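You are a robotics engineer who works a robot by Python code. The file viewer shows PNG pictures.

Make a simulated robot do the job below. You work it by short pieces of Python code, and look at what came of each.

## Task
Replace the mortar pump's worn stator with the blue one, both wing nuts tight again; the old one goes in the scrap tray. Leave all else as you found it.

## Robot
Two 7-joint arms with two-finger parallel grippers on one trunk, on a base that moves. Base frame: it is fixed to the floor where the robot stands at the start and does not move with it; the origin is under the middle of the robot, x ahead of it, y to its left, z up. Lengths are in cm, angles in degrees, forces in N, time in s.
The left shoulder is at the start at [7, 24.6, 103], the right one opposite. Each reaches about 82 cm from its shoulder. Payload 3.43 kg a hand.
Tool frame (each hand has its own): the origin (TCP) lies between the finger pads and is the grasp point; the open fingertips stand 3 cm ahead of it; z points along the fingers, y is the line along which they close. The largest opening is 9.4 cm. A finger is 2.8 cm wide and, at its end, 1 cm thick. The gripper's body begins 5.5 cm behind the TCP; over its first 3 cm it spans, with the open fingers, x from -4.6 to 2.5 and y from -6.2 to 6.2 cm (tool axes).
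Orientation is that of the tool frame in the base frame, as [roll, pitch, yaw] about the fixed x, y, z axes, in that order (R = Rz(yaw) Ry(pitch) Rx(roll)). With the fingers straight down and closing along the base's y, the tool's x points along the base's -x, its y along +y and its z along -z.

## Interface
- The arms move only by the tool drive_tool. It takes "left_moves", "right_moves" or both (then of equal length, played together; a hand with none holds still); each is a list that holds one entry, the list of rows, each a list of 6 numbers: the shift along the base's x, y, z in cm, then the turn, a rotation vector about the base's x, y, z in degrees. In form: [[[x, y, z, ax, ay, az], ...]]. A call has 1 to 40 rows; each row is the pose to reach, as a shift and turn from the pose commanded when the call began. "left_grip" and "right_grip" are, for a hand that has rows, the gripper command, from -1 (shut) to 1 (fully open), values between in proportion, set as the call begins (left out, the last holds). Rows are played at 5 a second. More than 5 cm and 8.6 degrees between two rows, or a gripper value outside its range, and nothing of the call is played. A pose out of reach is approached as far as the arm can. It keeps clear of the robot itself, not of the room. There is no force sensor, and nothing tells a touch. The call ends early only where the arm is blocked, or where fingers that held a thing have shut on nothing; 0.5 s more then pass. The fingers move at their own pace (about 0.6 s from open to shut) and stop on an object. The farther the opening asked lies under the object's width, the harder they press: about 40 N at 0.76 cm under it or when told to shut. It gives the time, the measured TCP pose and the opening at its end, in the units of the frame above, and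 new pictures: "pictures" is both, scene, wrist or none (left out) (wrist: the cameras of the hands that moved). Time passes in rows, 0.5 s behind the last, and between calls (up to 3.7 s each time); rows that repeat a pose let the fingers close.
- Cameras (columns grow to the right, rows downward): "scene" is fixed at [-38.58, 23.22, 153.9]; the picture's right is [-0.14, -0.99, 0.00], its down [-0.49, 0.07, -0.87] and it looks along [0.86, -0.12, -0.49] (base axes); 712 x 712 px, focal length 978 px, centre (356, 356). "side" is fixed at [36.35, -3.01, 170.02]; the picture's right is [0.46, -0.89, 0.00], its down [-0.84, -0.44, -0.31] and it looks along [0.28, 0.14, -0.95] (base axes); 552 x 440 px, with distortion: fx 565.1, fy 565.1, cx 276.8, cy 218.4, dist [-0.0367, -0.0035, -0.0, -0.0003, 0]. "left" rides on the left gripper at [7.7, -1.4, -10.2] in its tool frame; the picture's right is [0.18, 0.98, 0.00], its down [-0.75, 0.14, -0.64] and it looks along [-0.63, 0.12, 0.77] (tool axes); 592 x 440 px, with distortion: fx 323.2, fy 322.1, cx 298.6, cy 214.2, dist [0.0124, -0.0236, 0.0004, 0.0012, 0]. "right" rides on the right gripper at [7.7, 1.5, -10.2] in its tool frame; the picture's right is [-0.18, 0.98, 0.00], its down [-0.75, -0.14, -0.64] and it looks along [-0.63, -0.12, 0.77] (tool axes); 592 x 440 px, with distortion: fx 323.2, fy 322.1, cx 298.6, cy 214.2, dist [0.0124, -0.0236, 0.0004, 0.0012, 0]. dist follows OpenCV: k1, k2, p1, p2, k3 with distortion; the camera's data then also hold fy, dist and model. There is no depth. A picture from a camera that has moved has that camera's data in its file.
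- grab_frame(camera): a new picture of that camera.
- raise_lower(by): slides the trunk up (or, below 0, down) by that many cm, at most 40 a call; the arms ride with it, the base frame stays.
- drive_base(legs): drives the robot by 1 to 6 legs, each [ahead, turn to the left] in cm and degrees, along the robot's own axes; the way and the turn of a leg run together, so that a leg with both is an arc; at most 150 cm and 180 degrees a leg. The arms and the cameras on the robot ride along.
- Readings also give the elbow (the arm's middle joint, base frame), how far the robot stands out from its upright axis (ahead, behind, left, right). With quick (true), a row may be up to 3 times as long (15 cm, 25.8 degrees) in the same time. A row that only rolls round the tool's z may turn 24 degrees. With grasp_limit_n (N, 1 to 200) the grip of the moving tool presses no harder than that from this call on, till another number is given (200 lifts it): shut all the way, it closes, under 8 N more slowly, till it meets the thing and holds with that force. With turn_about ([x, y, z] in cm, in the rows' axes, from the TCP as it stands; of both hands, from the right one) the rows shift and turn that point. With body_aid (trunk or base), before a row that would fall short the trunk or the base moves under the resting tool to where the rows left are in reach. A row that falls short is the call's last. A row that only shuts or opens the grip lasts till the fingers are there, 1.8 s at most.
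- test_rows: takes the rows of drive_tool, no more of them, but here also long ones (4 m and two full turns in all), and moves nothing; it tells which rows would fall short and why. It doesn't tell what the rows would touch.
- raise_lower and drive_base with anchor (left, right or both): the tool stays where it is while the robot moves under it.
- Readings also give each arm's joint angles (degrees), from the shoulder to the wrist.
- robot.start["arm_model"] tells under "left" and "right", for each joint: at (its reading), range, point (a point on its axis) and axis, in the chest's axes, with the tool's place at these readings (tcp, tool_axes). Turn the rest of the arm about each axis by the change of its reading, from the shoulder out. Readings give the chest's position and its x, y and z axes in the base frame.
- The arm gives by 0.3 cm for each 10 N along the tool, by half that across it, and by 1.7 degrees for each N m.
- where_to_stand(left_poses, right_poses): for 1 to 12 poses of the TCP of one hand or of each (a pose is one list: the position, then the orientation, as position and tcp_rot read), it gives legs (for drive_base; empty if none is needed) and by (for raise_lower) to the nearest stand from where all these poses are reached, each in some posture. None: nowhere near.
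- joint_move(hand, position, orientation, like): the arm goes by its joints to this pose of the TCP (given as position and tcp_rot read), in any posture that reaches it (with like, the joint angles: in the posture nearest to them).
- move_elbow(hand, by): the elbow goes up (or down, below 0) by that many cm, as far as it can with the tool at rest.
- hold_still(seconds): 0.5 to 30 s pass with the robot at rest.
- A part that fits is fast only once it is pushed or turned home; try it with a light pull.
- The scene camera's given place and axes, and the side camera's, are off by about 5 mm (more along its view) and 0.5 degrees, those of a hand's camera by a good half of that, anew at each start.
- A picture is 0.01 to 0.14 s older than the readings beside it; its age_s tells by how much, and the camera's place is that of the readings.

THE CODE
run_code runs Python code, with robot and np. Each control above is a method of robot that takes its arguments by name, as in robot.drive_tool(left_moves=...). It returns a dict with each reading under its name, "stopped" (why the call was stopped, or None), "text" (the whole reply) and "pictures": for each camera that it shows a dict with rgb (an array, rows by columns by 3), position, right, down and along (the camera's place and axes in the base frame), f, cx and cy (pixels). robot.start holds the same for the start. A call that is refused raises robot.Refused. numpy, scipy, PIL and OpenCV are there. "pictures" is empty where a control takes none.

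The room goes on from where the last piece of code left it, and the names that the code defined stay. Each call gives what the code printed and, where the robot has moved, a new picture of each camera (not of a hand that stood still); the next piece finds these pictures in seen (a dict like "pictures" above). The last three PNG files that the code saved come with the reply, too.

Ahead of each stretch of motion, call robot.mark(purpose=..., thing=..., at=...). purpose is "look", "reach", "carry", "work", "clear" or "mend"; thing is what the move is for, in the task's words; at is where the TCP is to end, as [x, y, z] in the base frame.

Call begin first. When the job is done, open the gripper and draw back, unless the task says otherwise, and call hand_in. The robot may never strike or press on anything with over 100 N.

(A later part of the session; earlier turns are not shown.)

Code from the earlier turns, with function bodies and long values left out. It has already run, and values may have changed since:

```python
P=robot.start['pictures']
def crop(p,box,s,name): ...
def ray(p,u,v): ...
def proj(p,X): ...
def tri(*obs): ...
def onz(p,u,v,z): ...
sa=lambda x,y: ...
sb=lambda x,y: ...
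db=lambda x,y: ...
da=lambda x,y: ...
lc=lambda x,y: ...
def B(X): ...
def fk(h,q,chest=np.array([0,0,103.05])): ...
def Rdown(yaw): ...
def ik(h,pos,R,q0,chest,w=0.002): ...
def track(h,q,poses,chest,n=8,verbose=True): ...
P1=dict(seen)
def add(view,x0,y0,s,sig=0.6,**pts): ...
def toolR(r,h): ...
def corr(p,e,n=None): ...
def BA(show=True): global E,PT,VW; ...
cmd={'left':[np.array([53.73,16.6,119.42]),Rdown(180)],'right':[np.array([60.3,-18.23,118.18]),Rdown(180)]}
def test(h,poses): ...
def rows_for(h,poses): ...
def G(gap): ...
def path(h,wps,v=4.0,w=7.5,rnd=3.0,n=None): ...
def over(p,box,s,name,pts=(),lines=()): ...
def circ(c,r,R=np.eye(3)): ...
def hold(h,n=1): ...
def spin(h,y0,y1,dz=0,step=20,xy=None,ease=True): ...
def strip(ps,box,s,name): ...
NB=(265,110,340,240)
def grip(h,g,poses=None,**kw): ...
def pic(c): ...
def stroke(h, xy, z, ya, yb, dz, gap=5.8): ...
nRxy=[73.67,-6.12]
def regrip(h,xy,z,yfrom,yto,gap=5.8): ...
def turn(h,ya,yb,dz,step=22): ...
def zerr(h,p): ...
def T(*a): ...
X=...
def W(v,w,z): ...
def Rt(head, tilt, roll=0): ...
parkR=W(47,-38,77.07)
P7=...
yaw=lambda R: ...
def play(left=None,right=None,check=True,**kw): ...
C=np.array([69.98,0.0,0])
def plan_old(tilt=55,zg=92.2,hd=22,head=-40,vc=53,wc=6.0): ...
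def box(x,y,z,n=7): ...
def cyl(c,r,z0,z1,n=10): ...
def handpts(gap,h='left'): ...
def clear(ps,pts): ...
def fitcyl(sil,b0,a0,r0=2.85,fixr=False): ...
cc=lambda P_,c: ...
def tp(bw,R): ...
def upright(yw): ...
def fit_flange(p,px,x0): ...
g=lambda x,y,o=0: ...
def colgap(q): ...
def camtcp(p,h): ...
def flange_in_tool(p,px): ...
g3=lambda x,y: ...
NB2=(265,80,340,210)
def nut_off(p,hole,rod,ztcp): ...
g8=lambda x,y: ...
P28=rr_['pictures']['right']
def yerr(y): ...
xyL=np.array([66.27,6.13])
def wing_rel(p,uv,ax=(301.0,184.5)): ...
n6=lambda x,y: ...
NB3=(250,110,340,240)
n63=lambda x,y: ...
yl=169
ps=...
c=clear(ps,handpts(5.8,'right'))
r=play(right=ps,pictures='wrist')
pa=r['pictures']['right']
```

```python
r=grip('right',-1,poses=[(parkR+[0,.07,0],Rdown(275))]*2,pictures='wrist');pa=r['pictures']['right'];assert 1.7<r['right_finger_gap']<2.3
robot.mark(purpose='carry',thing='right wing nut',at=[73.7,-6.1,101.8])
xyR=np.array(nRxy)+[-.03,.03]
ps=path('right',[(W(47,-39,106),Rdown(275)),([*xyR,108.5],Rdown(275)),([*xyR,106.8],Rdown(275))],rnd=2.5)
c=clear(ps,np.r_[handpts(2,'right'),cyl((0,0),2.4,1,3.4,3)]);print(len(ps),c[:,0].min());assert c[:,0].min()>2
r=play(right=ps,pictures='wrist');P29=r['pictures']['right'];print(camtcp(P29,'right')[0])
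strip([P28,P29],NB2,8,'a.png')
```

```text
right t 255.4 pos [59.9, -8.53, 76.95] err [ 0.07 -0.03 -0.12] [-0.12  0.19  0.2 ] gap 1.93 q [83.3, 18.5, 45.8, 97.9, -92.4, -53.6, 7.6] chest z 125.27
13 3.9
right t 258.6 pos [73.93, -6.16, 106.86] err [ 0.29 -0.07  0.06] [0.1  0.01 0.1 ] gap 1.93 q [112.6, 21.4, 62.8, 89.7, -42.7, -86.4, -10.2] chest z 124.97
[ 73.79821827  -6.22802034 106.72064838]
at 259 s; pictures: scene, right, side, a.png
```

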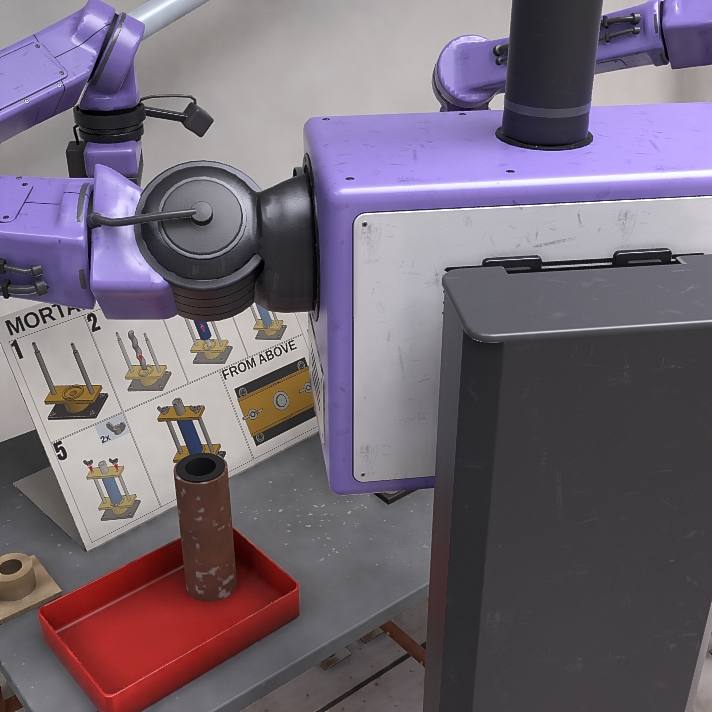

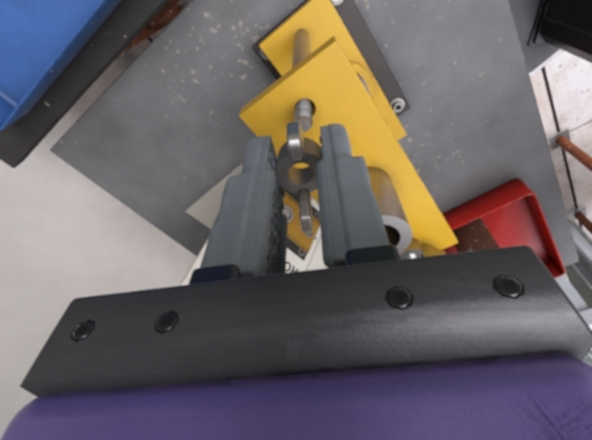

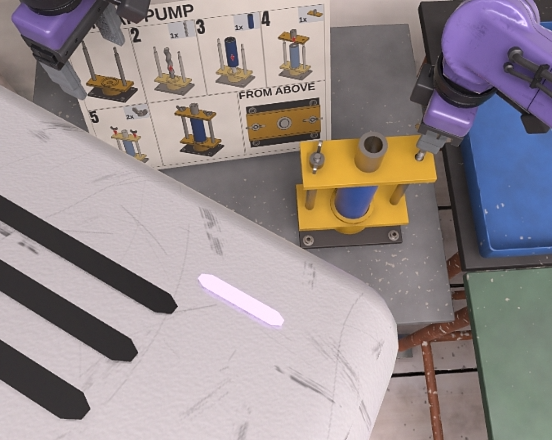

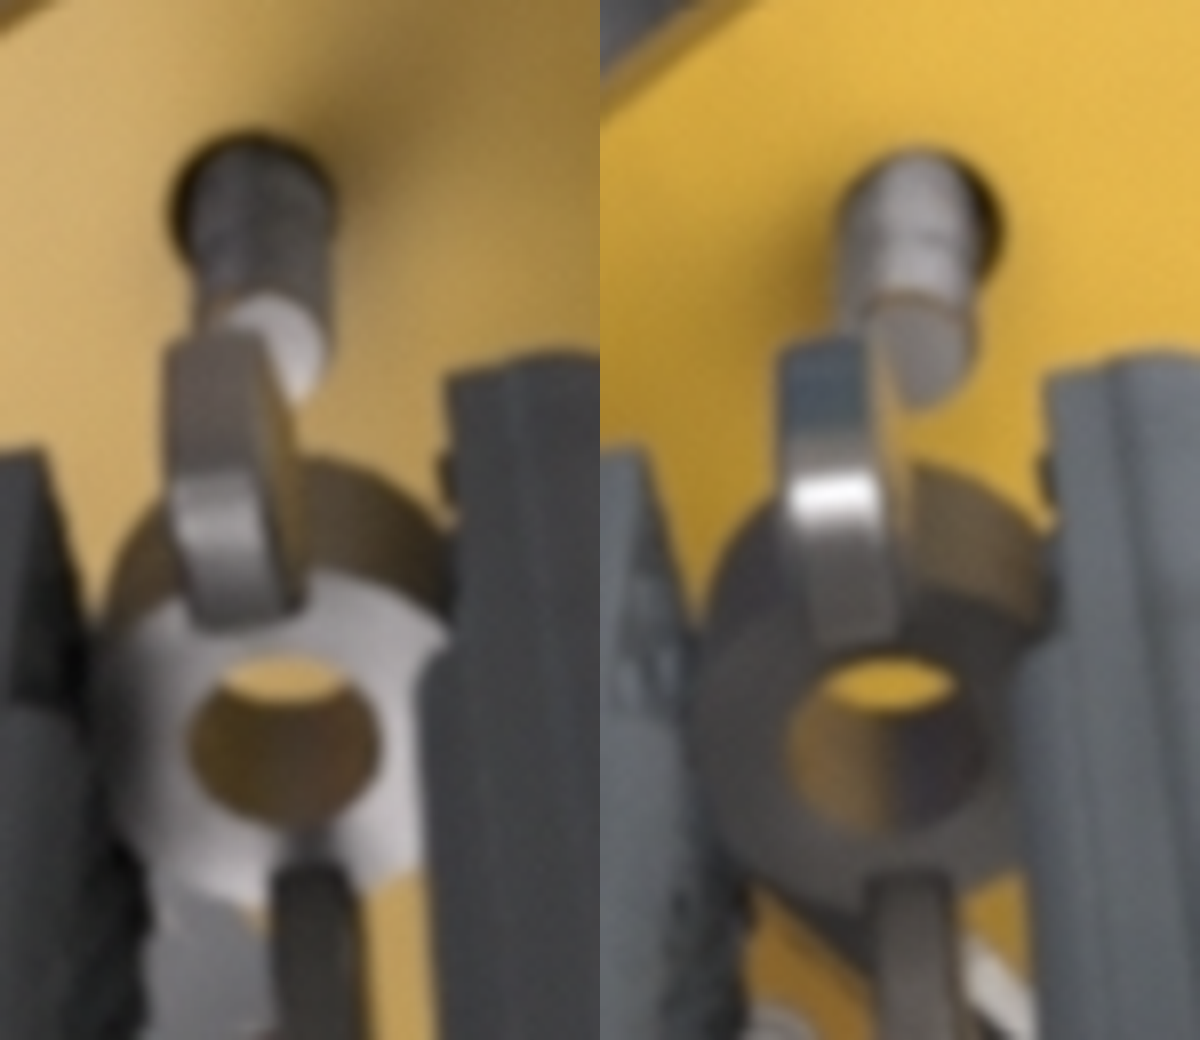

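```python
o_=nut_off(P29,g8(890,746),g8(911,357),106.78)-.1*cmd['right'][1][:2,0];print(o_)
o_=(o_+[-.16,.04])/2;assert np.linalg.norm(o_)<.3
xyR=xyR+o_;print(xyR)
r=play(right=[(np.array([*xyR,z]),Rdown(275)) for z in (105.5,104.4,103.8,103.4,103.1)],pictures='wrist');ps=[r['pictures']['right']];print(zerr('right',ps[-1]))
if zerr('right',ps[-1])<.2:
    r=play(right=[(np.array([*xyR,z]),Rdown(275)) for z in (102.5,102.1,101.72)],pictures='wrist');ps.append(r['pictures']['right']);print(zerr('right',ps[-1]))
    if zerr('right',ps[-1])<.35:
        robot.mark(purpose='work',thing='right wing nut',at=[73.7,-6.1,101.3])
        ps.append(turn('right',275,75,-.18,step=18));print(zerr('right',ps[-1]))
strip(ps,NB,6,'a.png')
```

```text
hole in tool [-0.223 -0.062  1.97 ] rod in tool [-0.142  0.111  6.56 ]
[-0.17843116  0.0035106 ]
[73.47078442 -6.0682447 ]
right t 260.0 pos [73.51, -6.08, 103.42] err [ 0.04 -0.01  0.32] [ 0.03 -0.3   0.2 ] gap 1.93 q [109.9, 20.5, 60.7, 90.2, -46.9, -81.7, -10.7] chest z 124.98
0.24
at 260 s; pictures: scene, right, side, a.png
```

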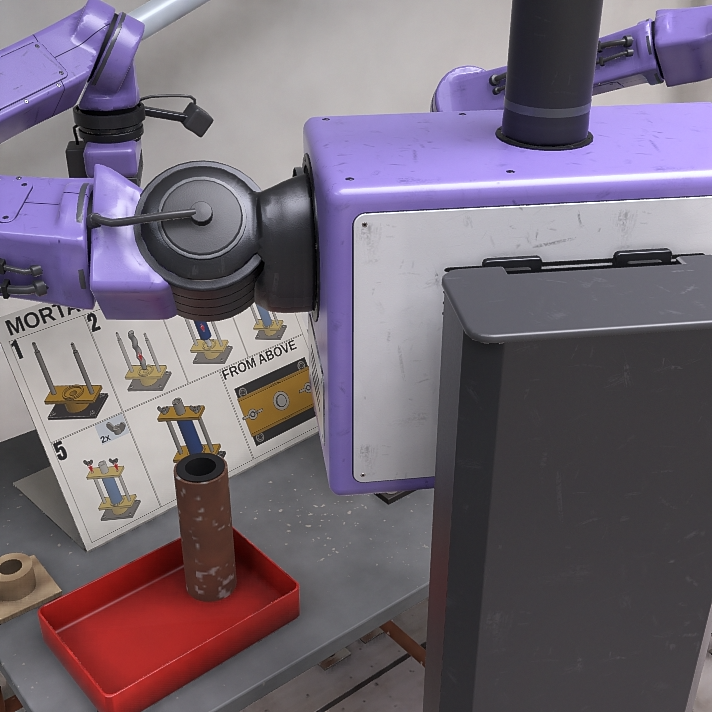

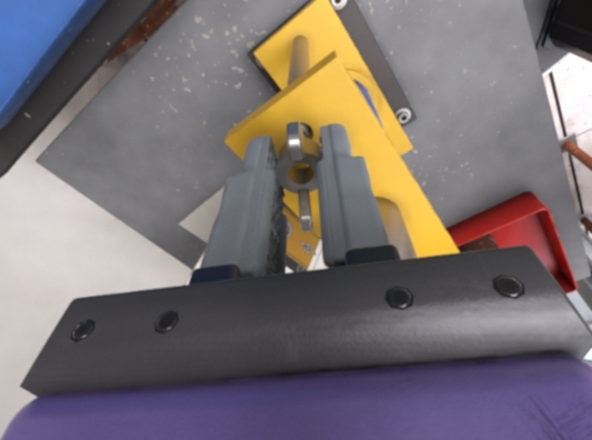

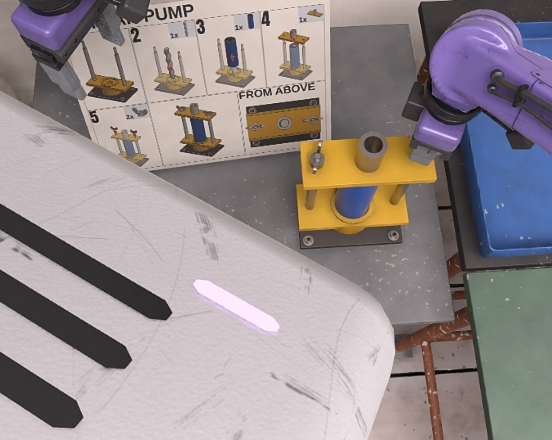

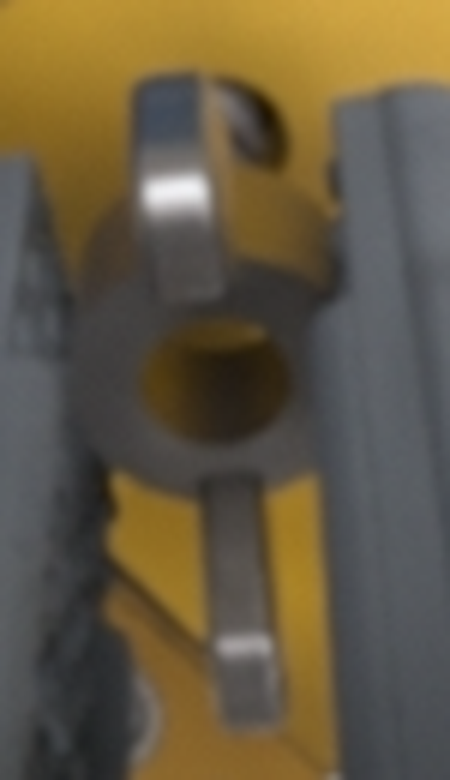

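```python
print(camtcp(ps[-1],'right')[0])
xyR=xyR+[.15,-.03]
r=play(right=[(np.array([*xyR,z]),Rdown(275)) for z in (103.6,103.35,103.05)],pictures='wrist');ps=[r['pictures']['right']];print(zerr('right',ps[-1]))
if zerr('right',ps[-1])<.2:
    r=play(right=[(np.array([*xyR,z]),Rdown(275)) for z in (102.5,102.1,101.72)],pictures='wrist');ps.append(r['pictures']['right']);print(zerr('right',ps[-1]))
    if zerr('right',ps[-1])<.35:
        robot.mark(purpose='work',thing='right wing nut',at=[73.7,-6.1,101.3])
        ps.append(turn('right',275,75,-.22,step=18));print(zerr('right',ps[-1]))
strip(ps,NB,6,'a.png')
```

```text
[ 73.54524164  -6.09326877 103.23233416]
right t 261.2 pos [73.73, -6.1, 102.96] err [ 0.11 -0.   -0.09] [-0.01  0.1   0.2 ] gap 1.93 q [109.6, 20.4, 60.4, 89.8, -46.9, -81.3, -11.2] chest z 124.97
-0.13
right t 262.0 pos [73.72, -6.18, 101.79] err [ 0.1  -0.08  0.07] [-0.01  0.1   0.2 ] gap 1.93 q [108.5, 20.0, 59.7, 89.4, -48.1, -80.0, -11.5] chest z 124.97
0.05
right t 265.2 pos [73.79, -6.16, 101.62] err [ 0.17 -0.06  0.12] [-0.05 -0.19  0.2 ] gap 1.93 q [132.3, -7.6, 23.3, 89.5, -3.7, -52.3, 152.5] chest z 125.23
0.14
at 265 s; pictures: scene, right, side, a.png
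```

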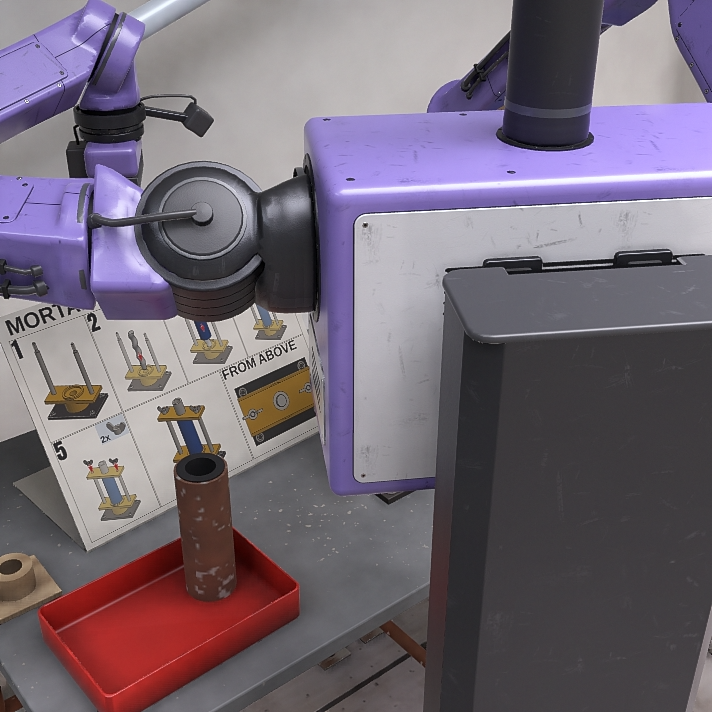

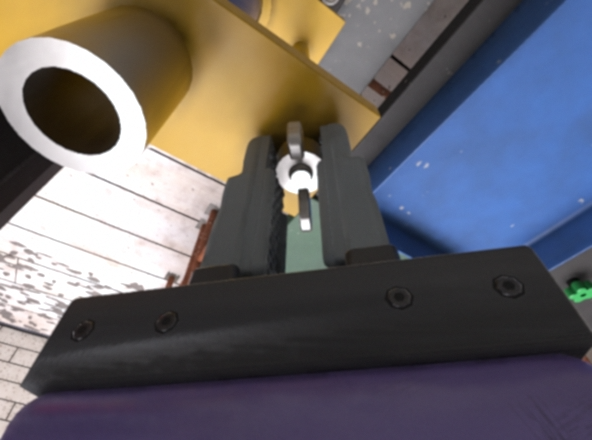

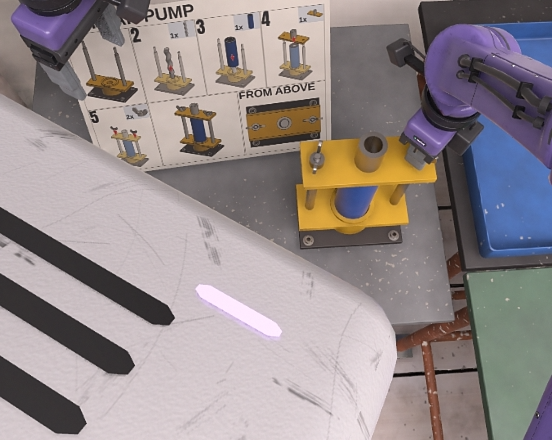

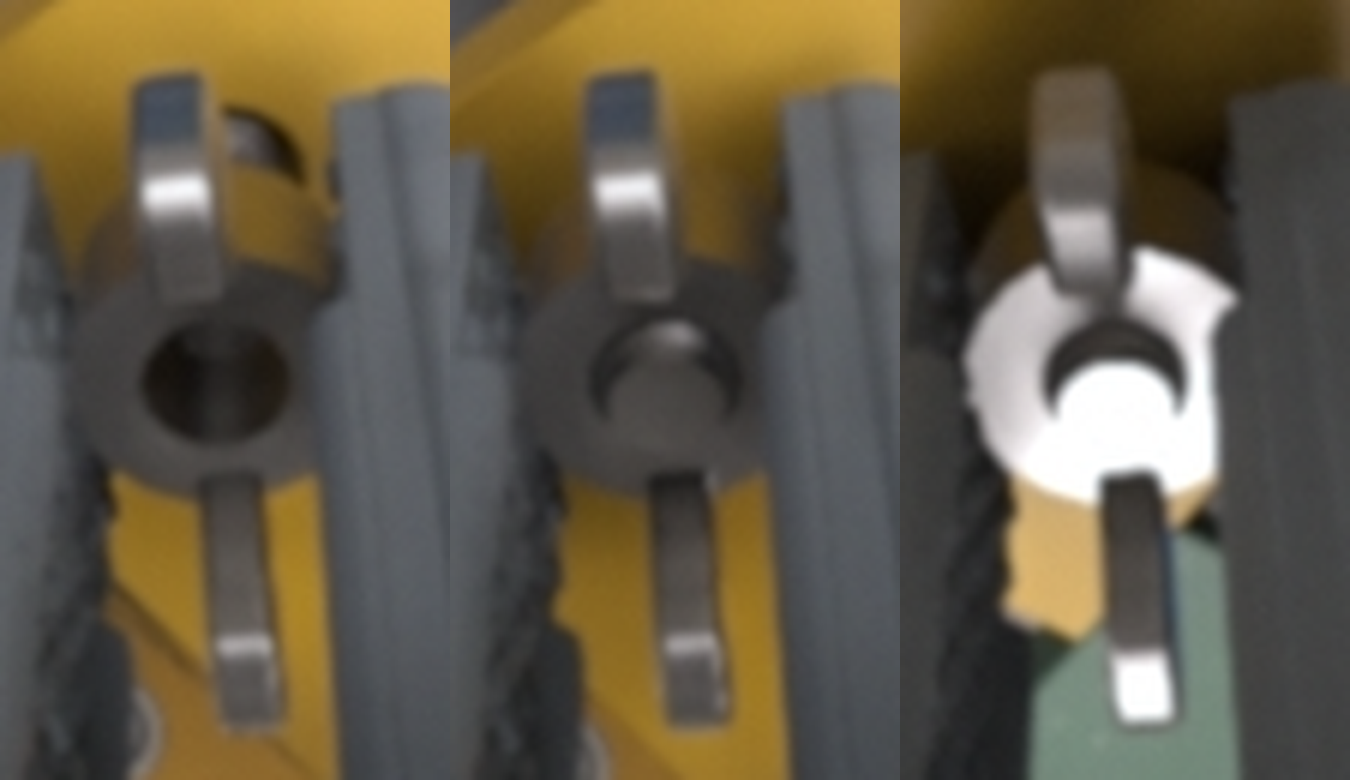

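```python
xyR=np.array([73.66,-6.11]);ps=[];z=101.76;yl=75;tot=200
for k in range(3):
    regrip('right',xyR,z,yl,432);ps.append(turn('right',432,72,-.15));z-=.15;yl=72;tot+=360;print(tot,zerr('right',ps[-1]),yerr(72))
regrip('right',xyR,101.36,72,432);ps.append(turn('right',432,217,-.08,step=20));yl=217;tot+=215;print(tot,yerr(yl))
strip(ps,NB,4.5,'a.png')
```

```text
right t 270.0 pos [73.74, -6.02, 101.73] err [ 0.08  0.09 -0.03] [-0.06 -0.19  0.2 ] gap 5.75 q [88.7, 25.9, 84.6, 89.5, -60.0, -101.1, -157.1] chest z 125.1
right t 271.2 pos [73.72, -6.01, 101.72] err [ 0.06  0.1  -0.04] [ 0.06 -0.13  0.2 ] gap 1.99 q [88.7, 26.0, 84.5, 89.7, -60.0, -100.9, -157.2] chest z 125.26
right t 275.3 pos [73.76, -5.94, 101.49] err [ 0.1   0.17 -0.12] [ 0.48 -0.15 -0.1 ] gap 1.99 q [132.0, -6.9, 23.6, 89.7, -4.5, -51.8, 155.9] chest z 125.24
560 -0.16 -0.1
right t 280.8 pos [73.85, -6.11, 101.51] err [ 0.19  0.   -0.1 ] [-0.13 -0.06 -0.1 ] gap 5.75 q [87.2, 25.9, 85.7, 89.3, -61.0, -101.9, -156.7] chest z 125.51
right t 281.5 pos [73.8, -6.07, 101.48] err [ 0.14  0.04 -0.13] [-0.22 -0.03 -0.1 ] gap 1.95 q [87.2, 25.8, 85.6, 89.3, -61.0, -101.8, -156.7] chest z 125.51
right t 285.7 pos [73.71, -6.14, 101.28] err [ 0.05 -0.03 -0.18] [ 0.06 -0.13  0.3 ] gap 1.95 q [131.8, -7.1, 23.6, 89.6, -4.8, -52.0, 155.9] chest z 125.11
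920 -0.17 0.3
right t 290.4 pos [73.72, -6.16, 101.3] err [ 0.06 -0.05 -0.16] [-0.28 -0.22  0.2 ] gap 5.77 q [86.9, 25.9, 86.2, 89.4, -61.0, -102.5, -156.4] chest z 125.14
right t 290.9 pos [73.72, -6.11, 101.29] err [ 0.06  0.   -0.17] [-0.25 -0.13  0.2 ] gap 1.96 q [86.9, 25.8, 86.1, 89.3, -60.9, -102.5, -156.5] chest z 125.14
right t 295.1 pos [73.69, -6.16, 101.29] err [ 0.03 -0.05 -0.02] [-0.03 -0.1   0.3 ] gap 2.0 q [131.3, -6.0, 24.6, 89.8, -7.2, -51.9, 157.5] chest z 125.08
1280 -0.06 0.3
right t 299.8 pos [73.64, -6.27, 101.22] err [-0.02 -0.16 -0.14] [-0.25 -0.13  0.1 ] gap 5.77 q [87.2, 25.9, 85.7, 89.4, -61.0, -102.0, -156.7] chest z 125.22
right t 300.3 pos [73.63, -6.26, 101.21] err [-0.03 -0.15 -0.15] [-0.22 -0.03  0.2 ] gap 2.0 q [87.2, 25.9, 85.7, 89.4, -60.9, -102.0, -156.8] chest z 125.22
right t 303.4 pos [73.66, -6.18, 101.22] err [ 0.   -0.07 -0.06] [ 0.14 -0.02  2.3 ] gap 1.91 q [113.2, 16.7, 52.5, 89.5, -44.1, -73.1, 39.9] chest z 125.23
1495 2.3
at 303 s; pictures: scene, right, side, a.png
```

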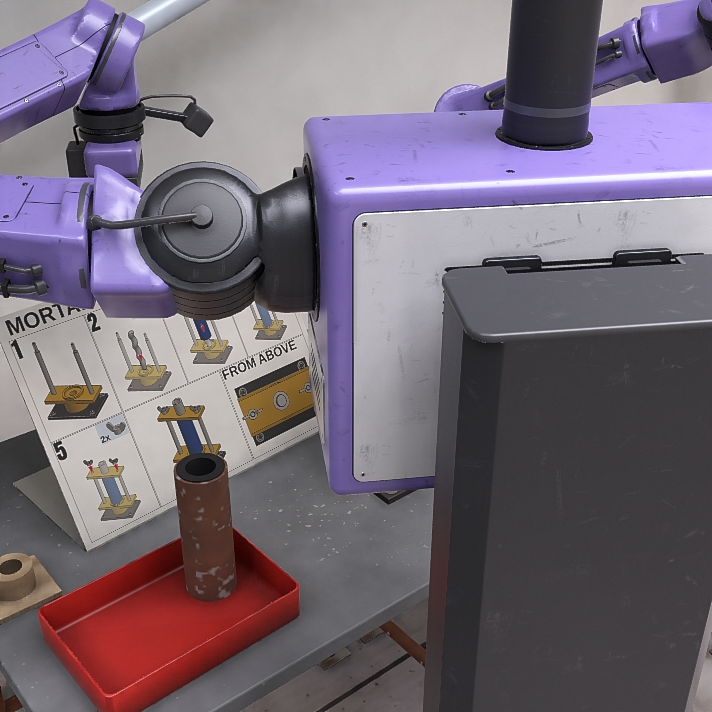

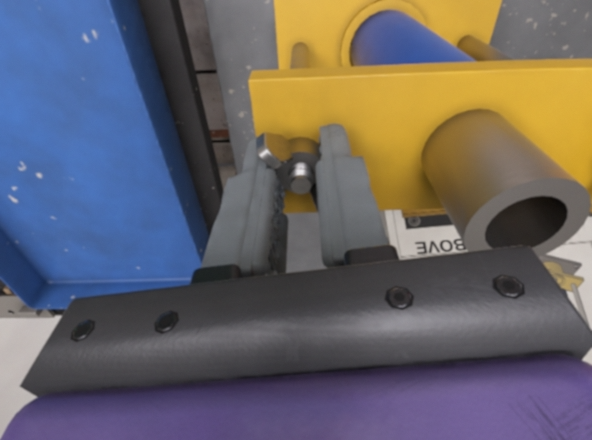

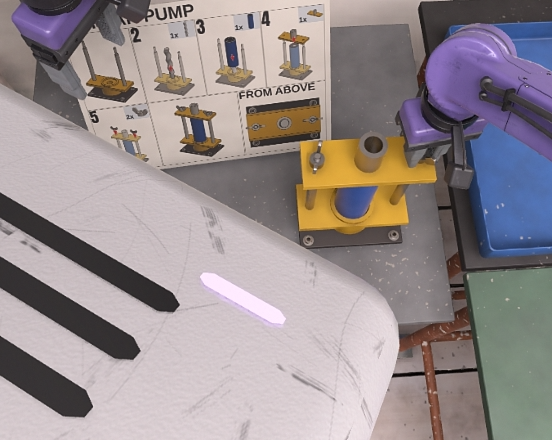

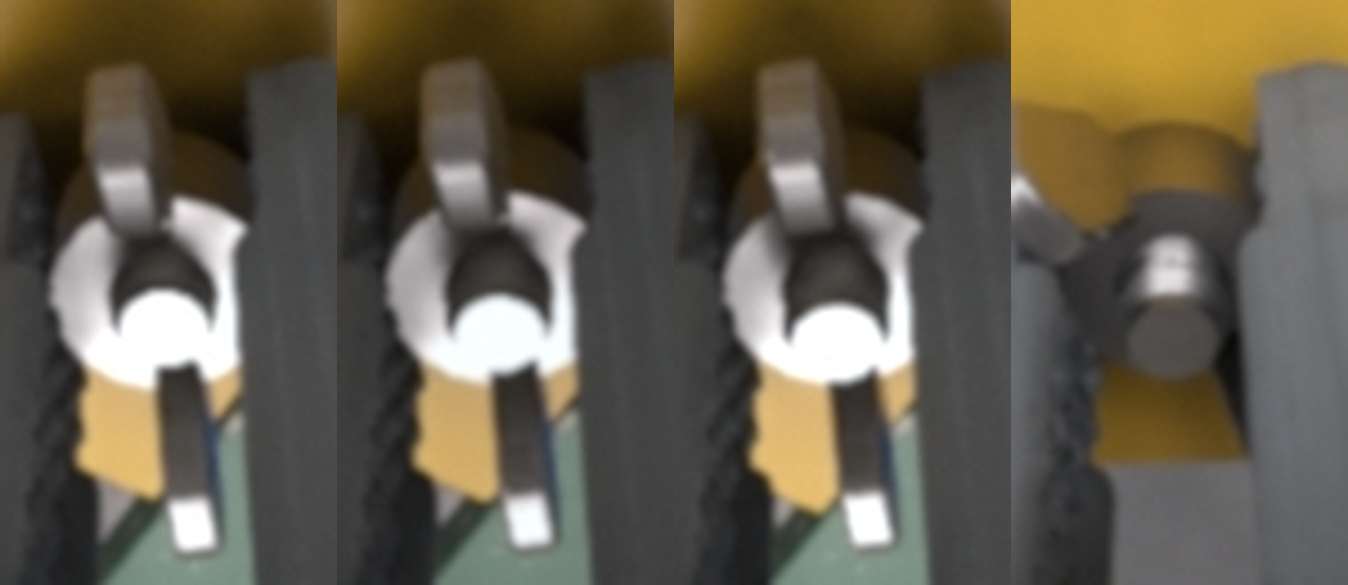

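```python
robot.mark(purpose='clear',thing='right wing nut',at=[73.7,-6.1,108])
r=grip('right',G(5.8),pictures='wrist');pR=r['pictures']['right']
robot.mark(purpose='reach',thing='left wing nut',at=[66.3,6.1,101.3])
xyL=np.array([66.27,6.18])
ps=path('right',[([*xyR,109],Rdown(217)),([*xyL,109],Rdown(180)),([*xyL,101.3],Rdown(176))],v=3.5,rnd=2)
tube=min(np.hypot(np.maximum(0,np.linalg.norm((X:=handpts(5.8,'right')@R.T+p)[:,:2]-C[:2],axis=1)-1.9),np.maximum(0,X[:,2]-103.2)).min() for p,R in ps);print(tube);assert tube>.4
r=play(right=ps,pictures='wrist');pL=r['pictures']['right']
strip([pR,pL],NB3,7,'a.png')
```

```text
right t 303.9 pos [73.67, -6.17, 101.21] err [ 0.01 -0.06 -0.07] [0.18 0.26 0.5 ] gap 5.83 q [113.4, 16.5, 52.2, 89.4, -43.7, -72.8, 41.4] chest z 125.23
0.807981214289764
right t 306.6 pos [66.2, 6.21, 101.11] err [-0.07  0.03 -0.19] [-0.3   0.02  0.2 ] gap 5.81 q [122.9, -7.1, 47.9, 89.5, -30.2, -61.6, 88.8] chest z 125.2
at 307 s; pictures: scene, right, side, a.png
```

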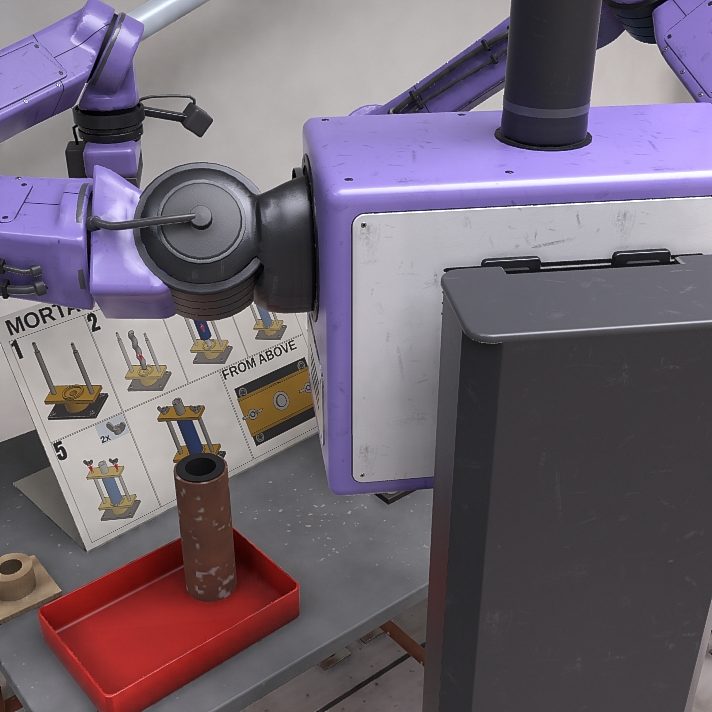

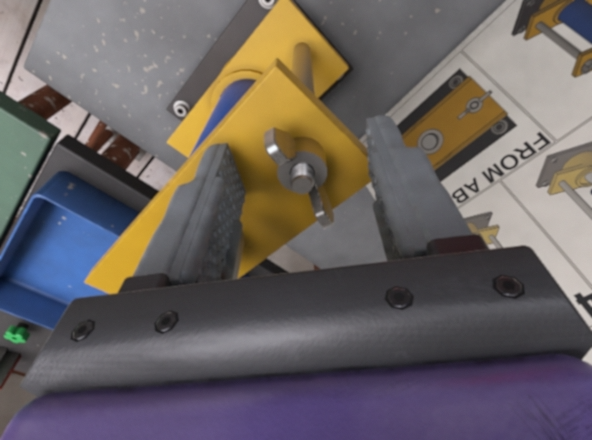

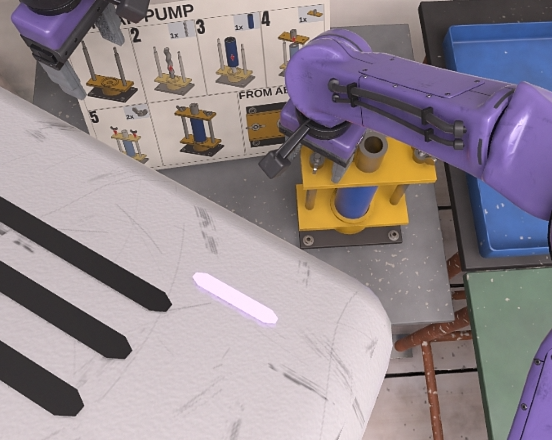

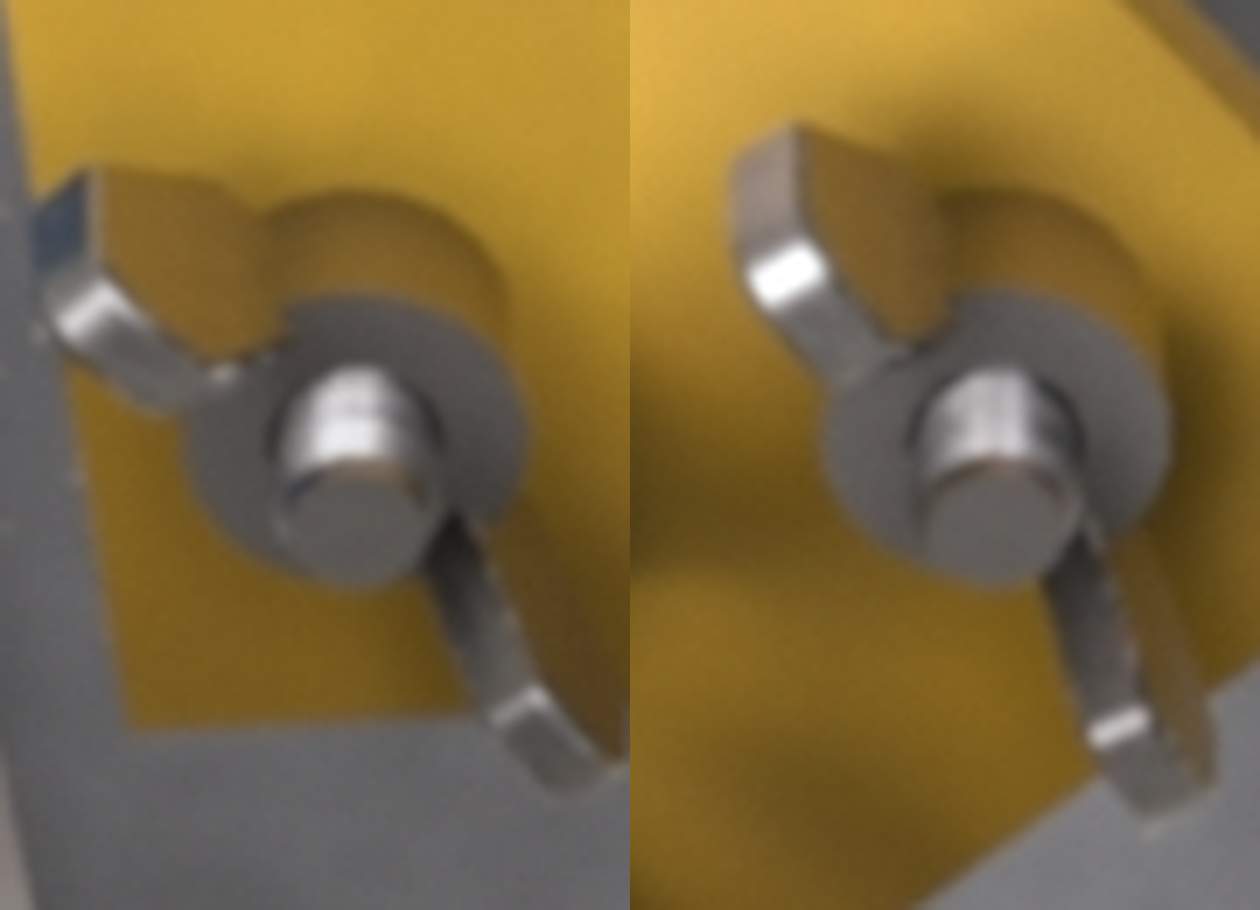

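```python
r=grip('right',-1)
robot.mark(purpose='work',thing='left wing nut',at=[66.3,6.1,101.3])
ps=[turn('right',176,156,0,step=7)];yl=156;print(yerr(yl))
if yerr(yl)>1.7:
    robot.mark(purpose='clear',thing='left wing nut',at=[60,-16,116])
    r=grip('right',G(5.8),pictures='wrist');ps.append(r['pictures']['right'])
strip(ps,NB3,7,'a.png')
```

```text
right t 307.4 pos [66.31, 6.24, 101.32] err [0.04 0.06 0.02] [-0.11 -0.09  0.1 ] gap 1.87 q [123.0, -7.0, 47.9, 89.7, -30.3, -61.4, 88.7] chest z 125.2
right t 308.7 pos [66.29, 6.24, 101.31] err [0.02 0.06 0.01] [ 0.02 -0.22  4.  ] gap 2.02 q [125.5, -9.3, 45.3, 89.9, -26.2, -58.7, 101.8] chest z 125.24
4.0
right t 309.5 pos [66.29, 6.25, 101.27] err [ 0.02  0.07 -0.03] [ 0.05 -0.13  0.2 ] gap 5.8 q [126.0, -10.0, 44.7, 89.7, -25.1, -58.2, 104.6] chest z 125.24
at 310 s; pictures: scene, right, side, a.png
```

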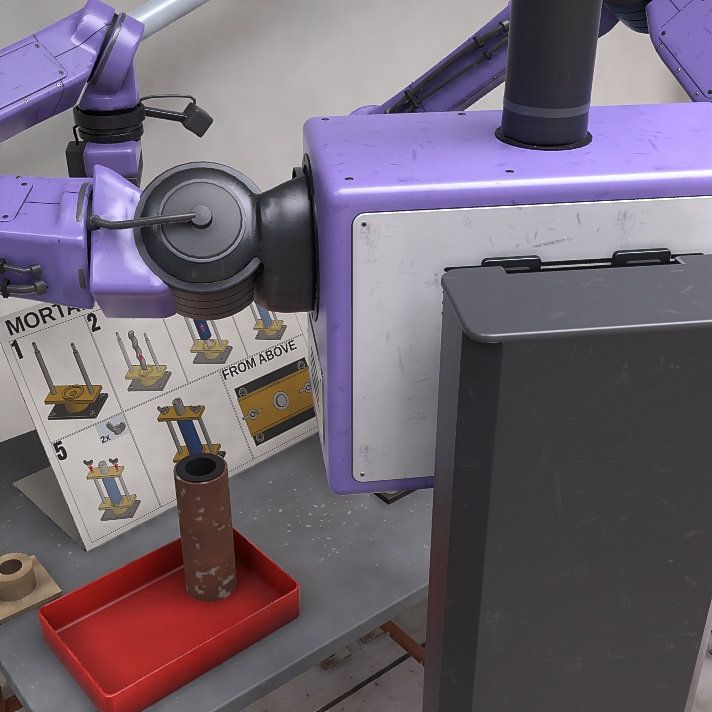

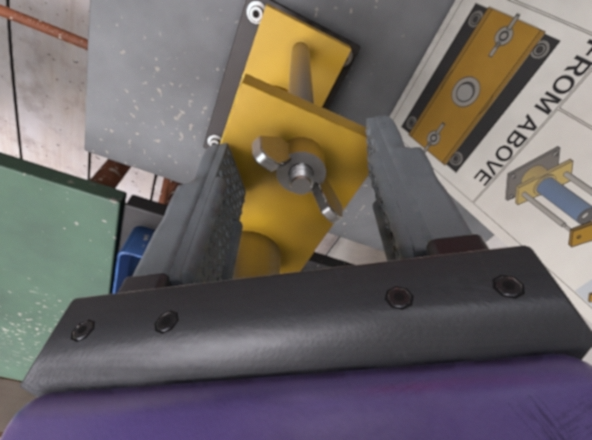

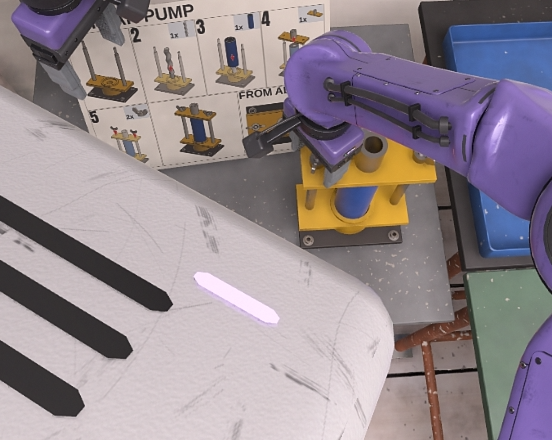

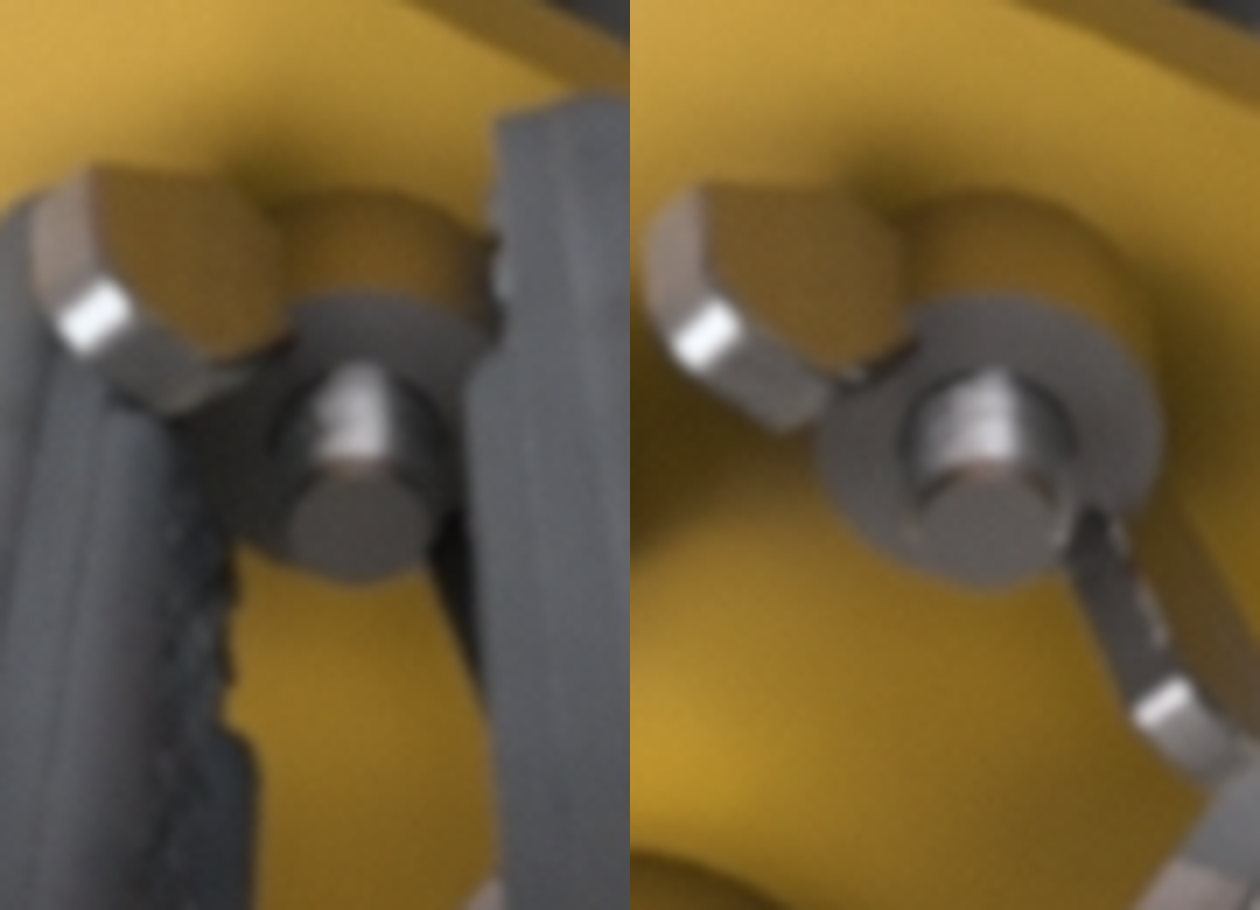

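```python
r=play(right=path('right',[([*xyL,110],Rdown(156)),([60,-16,118],Rdown(180))],rnd=2.5),pictures='both');print(r['text'])
Df=pic('side');Sf=pic('scene')
strip([P['side'],Df],(280,115,450,260),4,'a.png')
strip([P1['scene'],Sf],(0,400,330,712),2.1,'b.png')
crop(pic('right'),(330,0,592,200),5,'c.png')
```

```text
right t 312.1 pos [60.02, -16.01, 117.89] err [ 0.02 -0.01 -0.11] [-0.1  0.1  0.3] gap 5.8 q [156.4, 40.2, 42.2, 125.0, -23.7, -84.8, 80.8] chest z 125.25
t: 312.1
left_position: [59.88, 33.98, 113.93]
left_tcp_rot: [-180.0, 0.2, -89.8]
left_finger_gap: 7.35
left_joint angles: [138.7, 86.1, 54.8, 127.6, 58.0, 122.7, -91.1]
left_elbow: [33.33, 53.45, 127.7]
right_position: [60.02, -16.01, 117.89]
right_tcp_rot: [-179.9, -0.1, -179.7]
right_finger_gap: 5.8
right_joint angles: [156.4, 40.2, 42.2, 125.0, -23.7, -84.8, 80.8]
right_elbow: [40.34, -41.59, 145.96]
right joints allow a turn about the tool's z of: [110.0, -320.0]
trunk travel left (down, up): [-83.2, 0.8]
robot x, y, heading: [22.01, -0.03, 0.2]
stands out: [43.7, 27.2, 60.2, 49.5]
chest position: [22.09, 0.21, 125.25]
chest axes: [[1.0, 0.0001, -0.0003], [-0.0001, 1.0, -0.0002], [0.0003, 0.0002, 1.0]]
at 312 s; pictures: scene, right, side, a.png, b.png, c.png
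```

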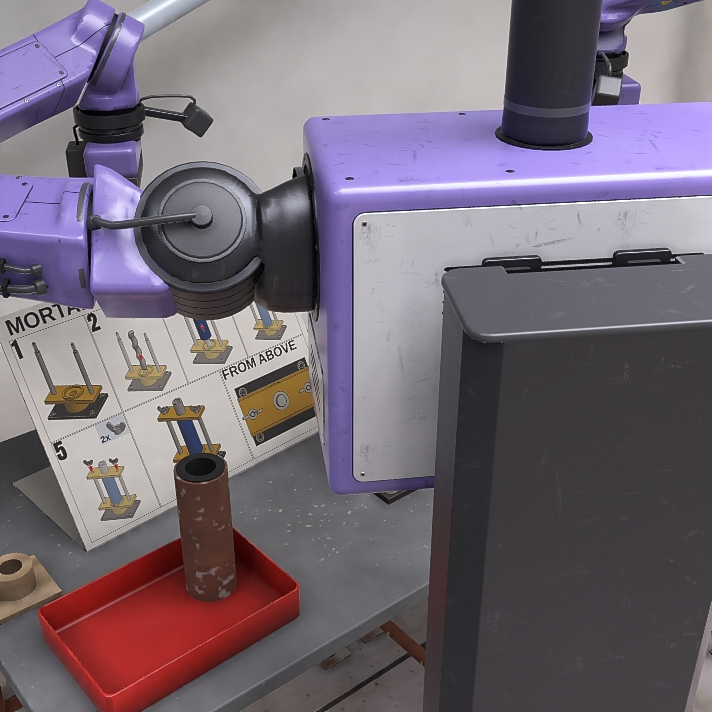

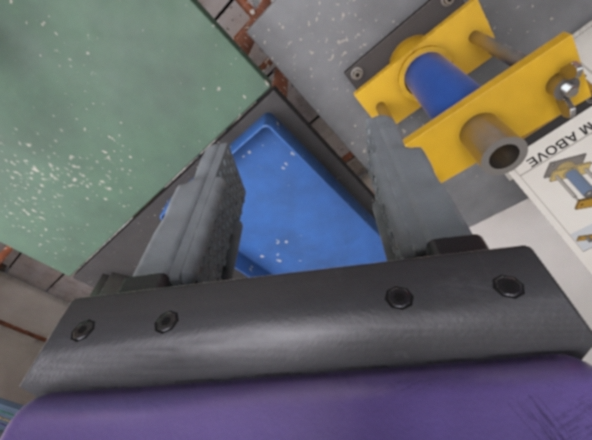

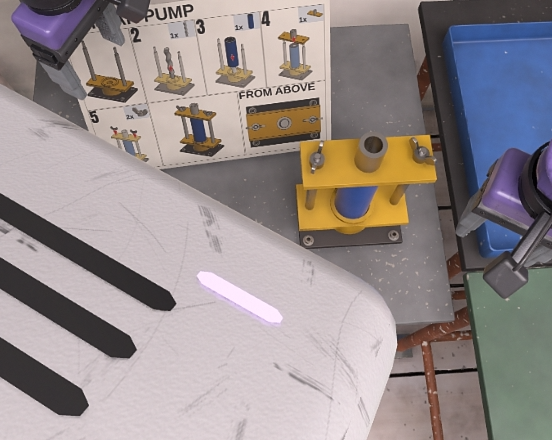

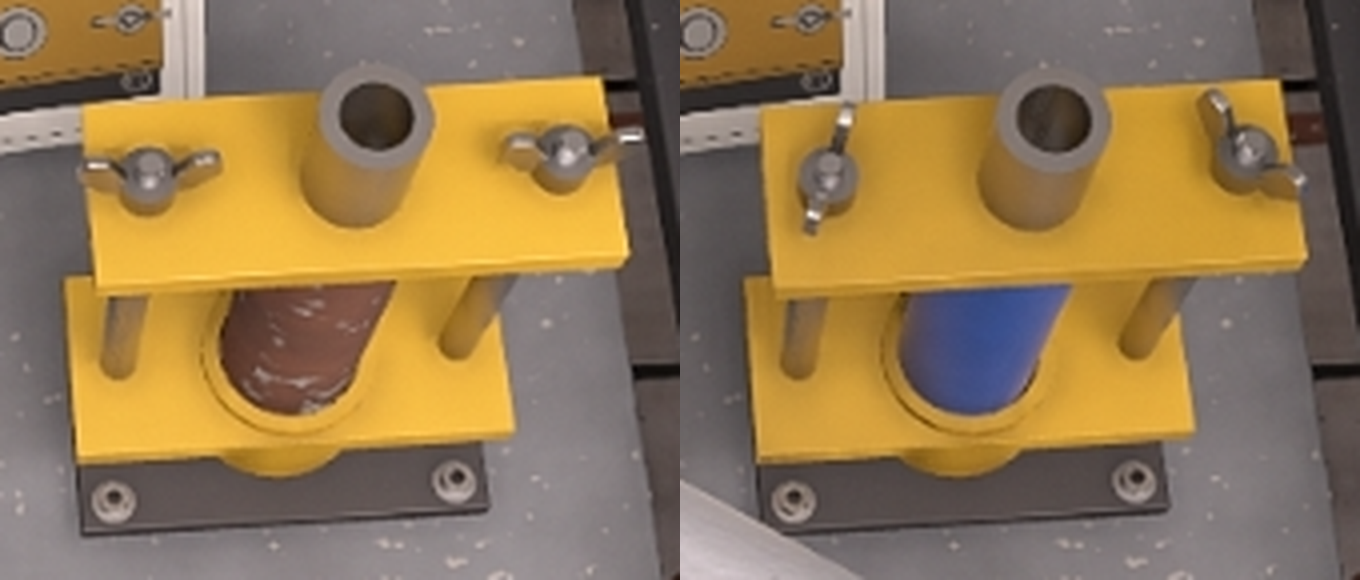

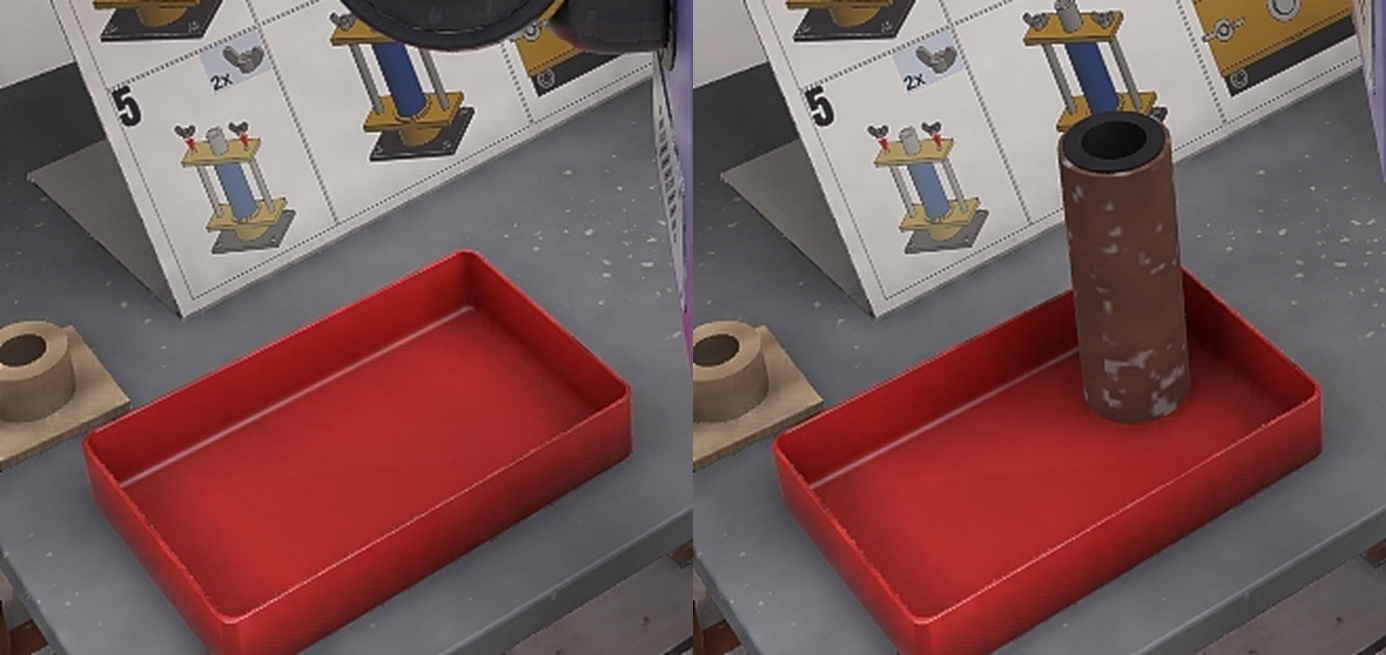

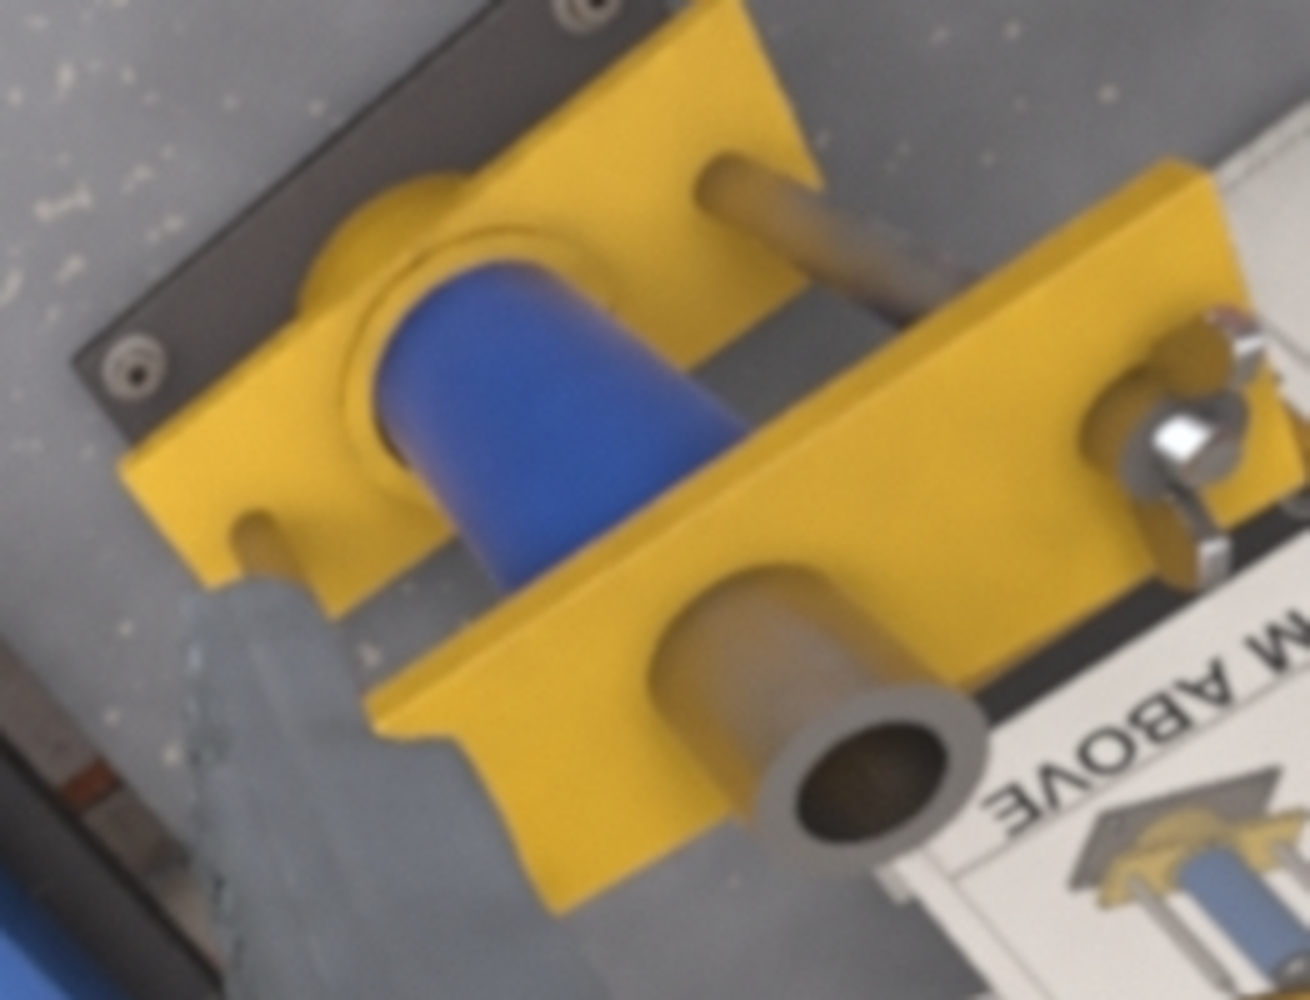

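Request:
hand_in()

```text
Handed in.
```

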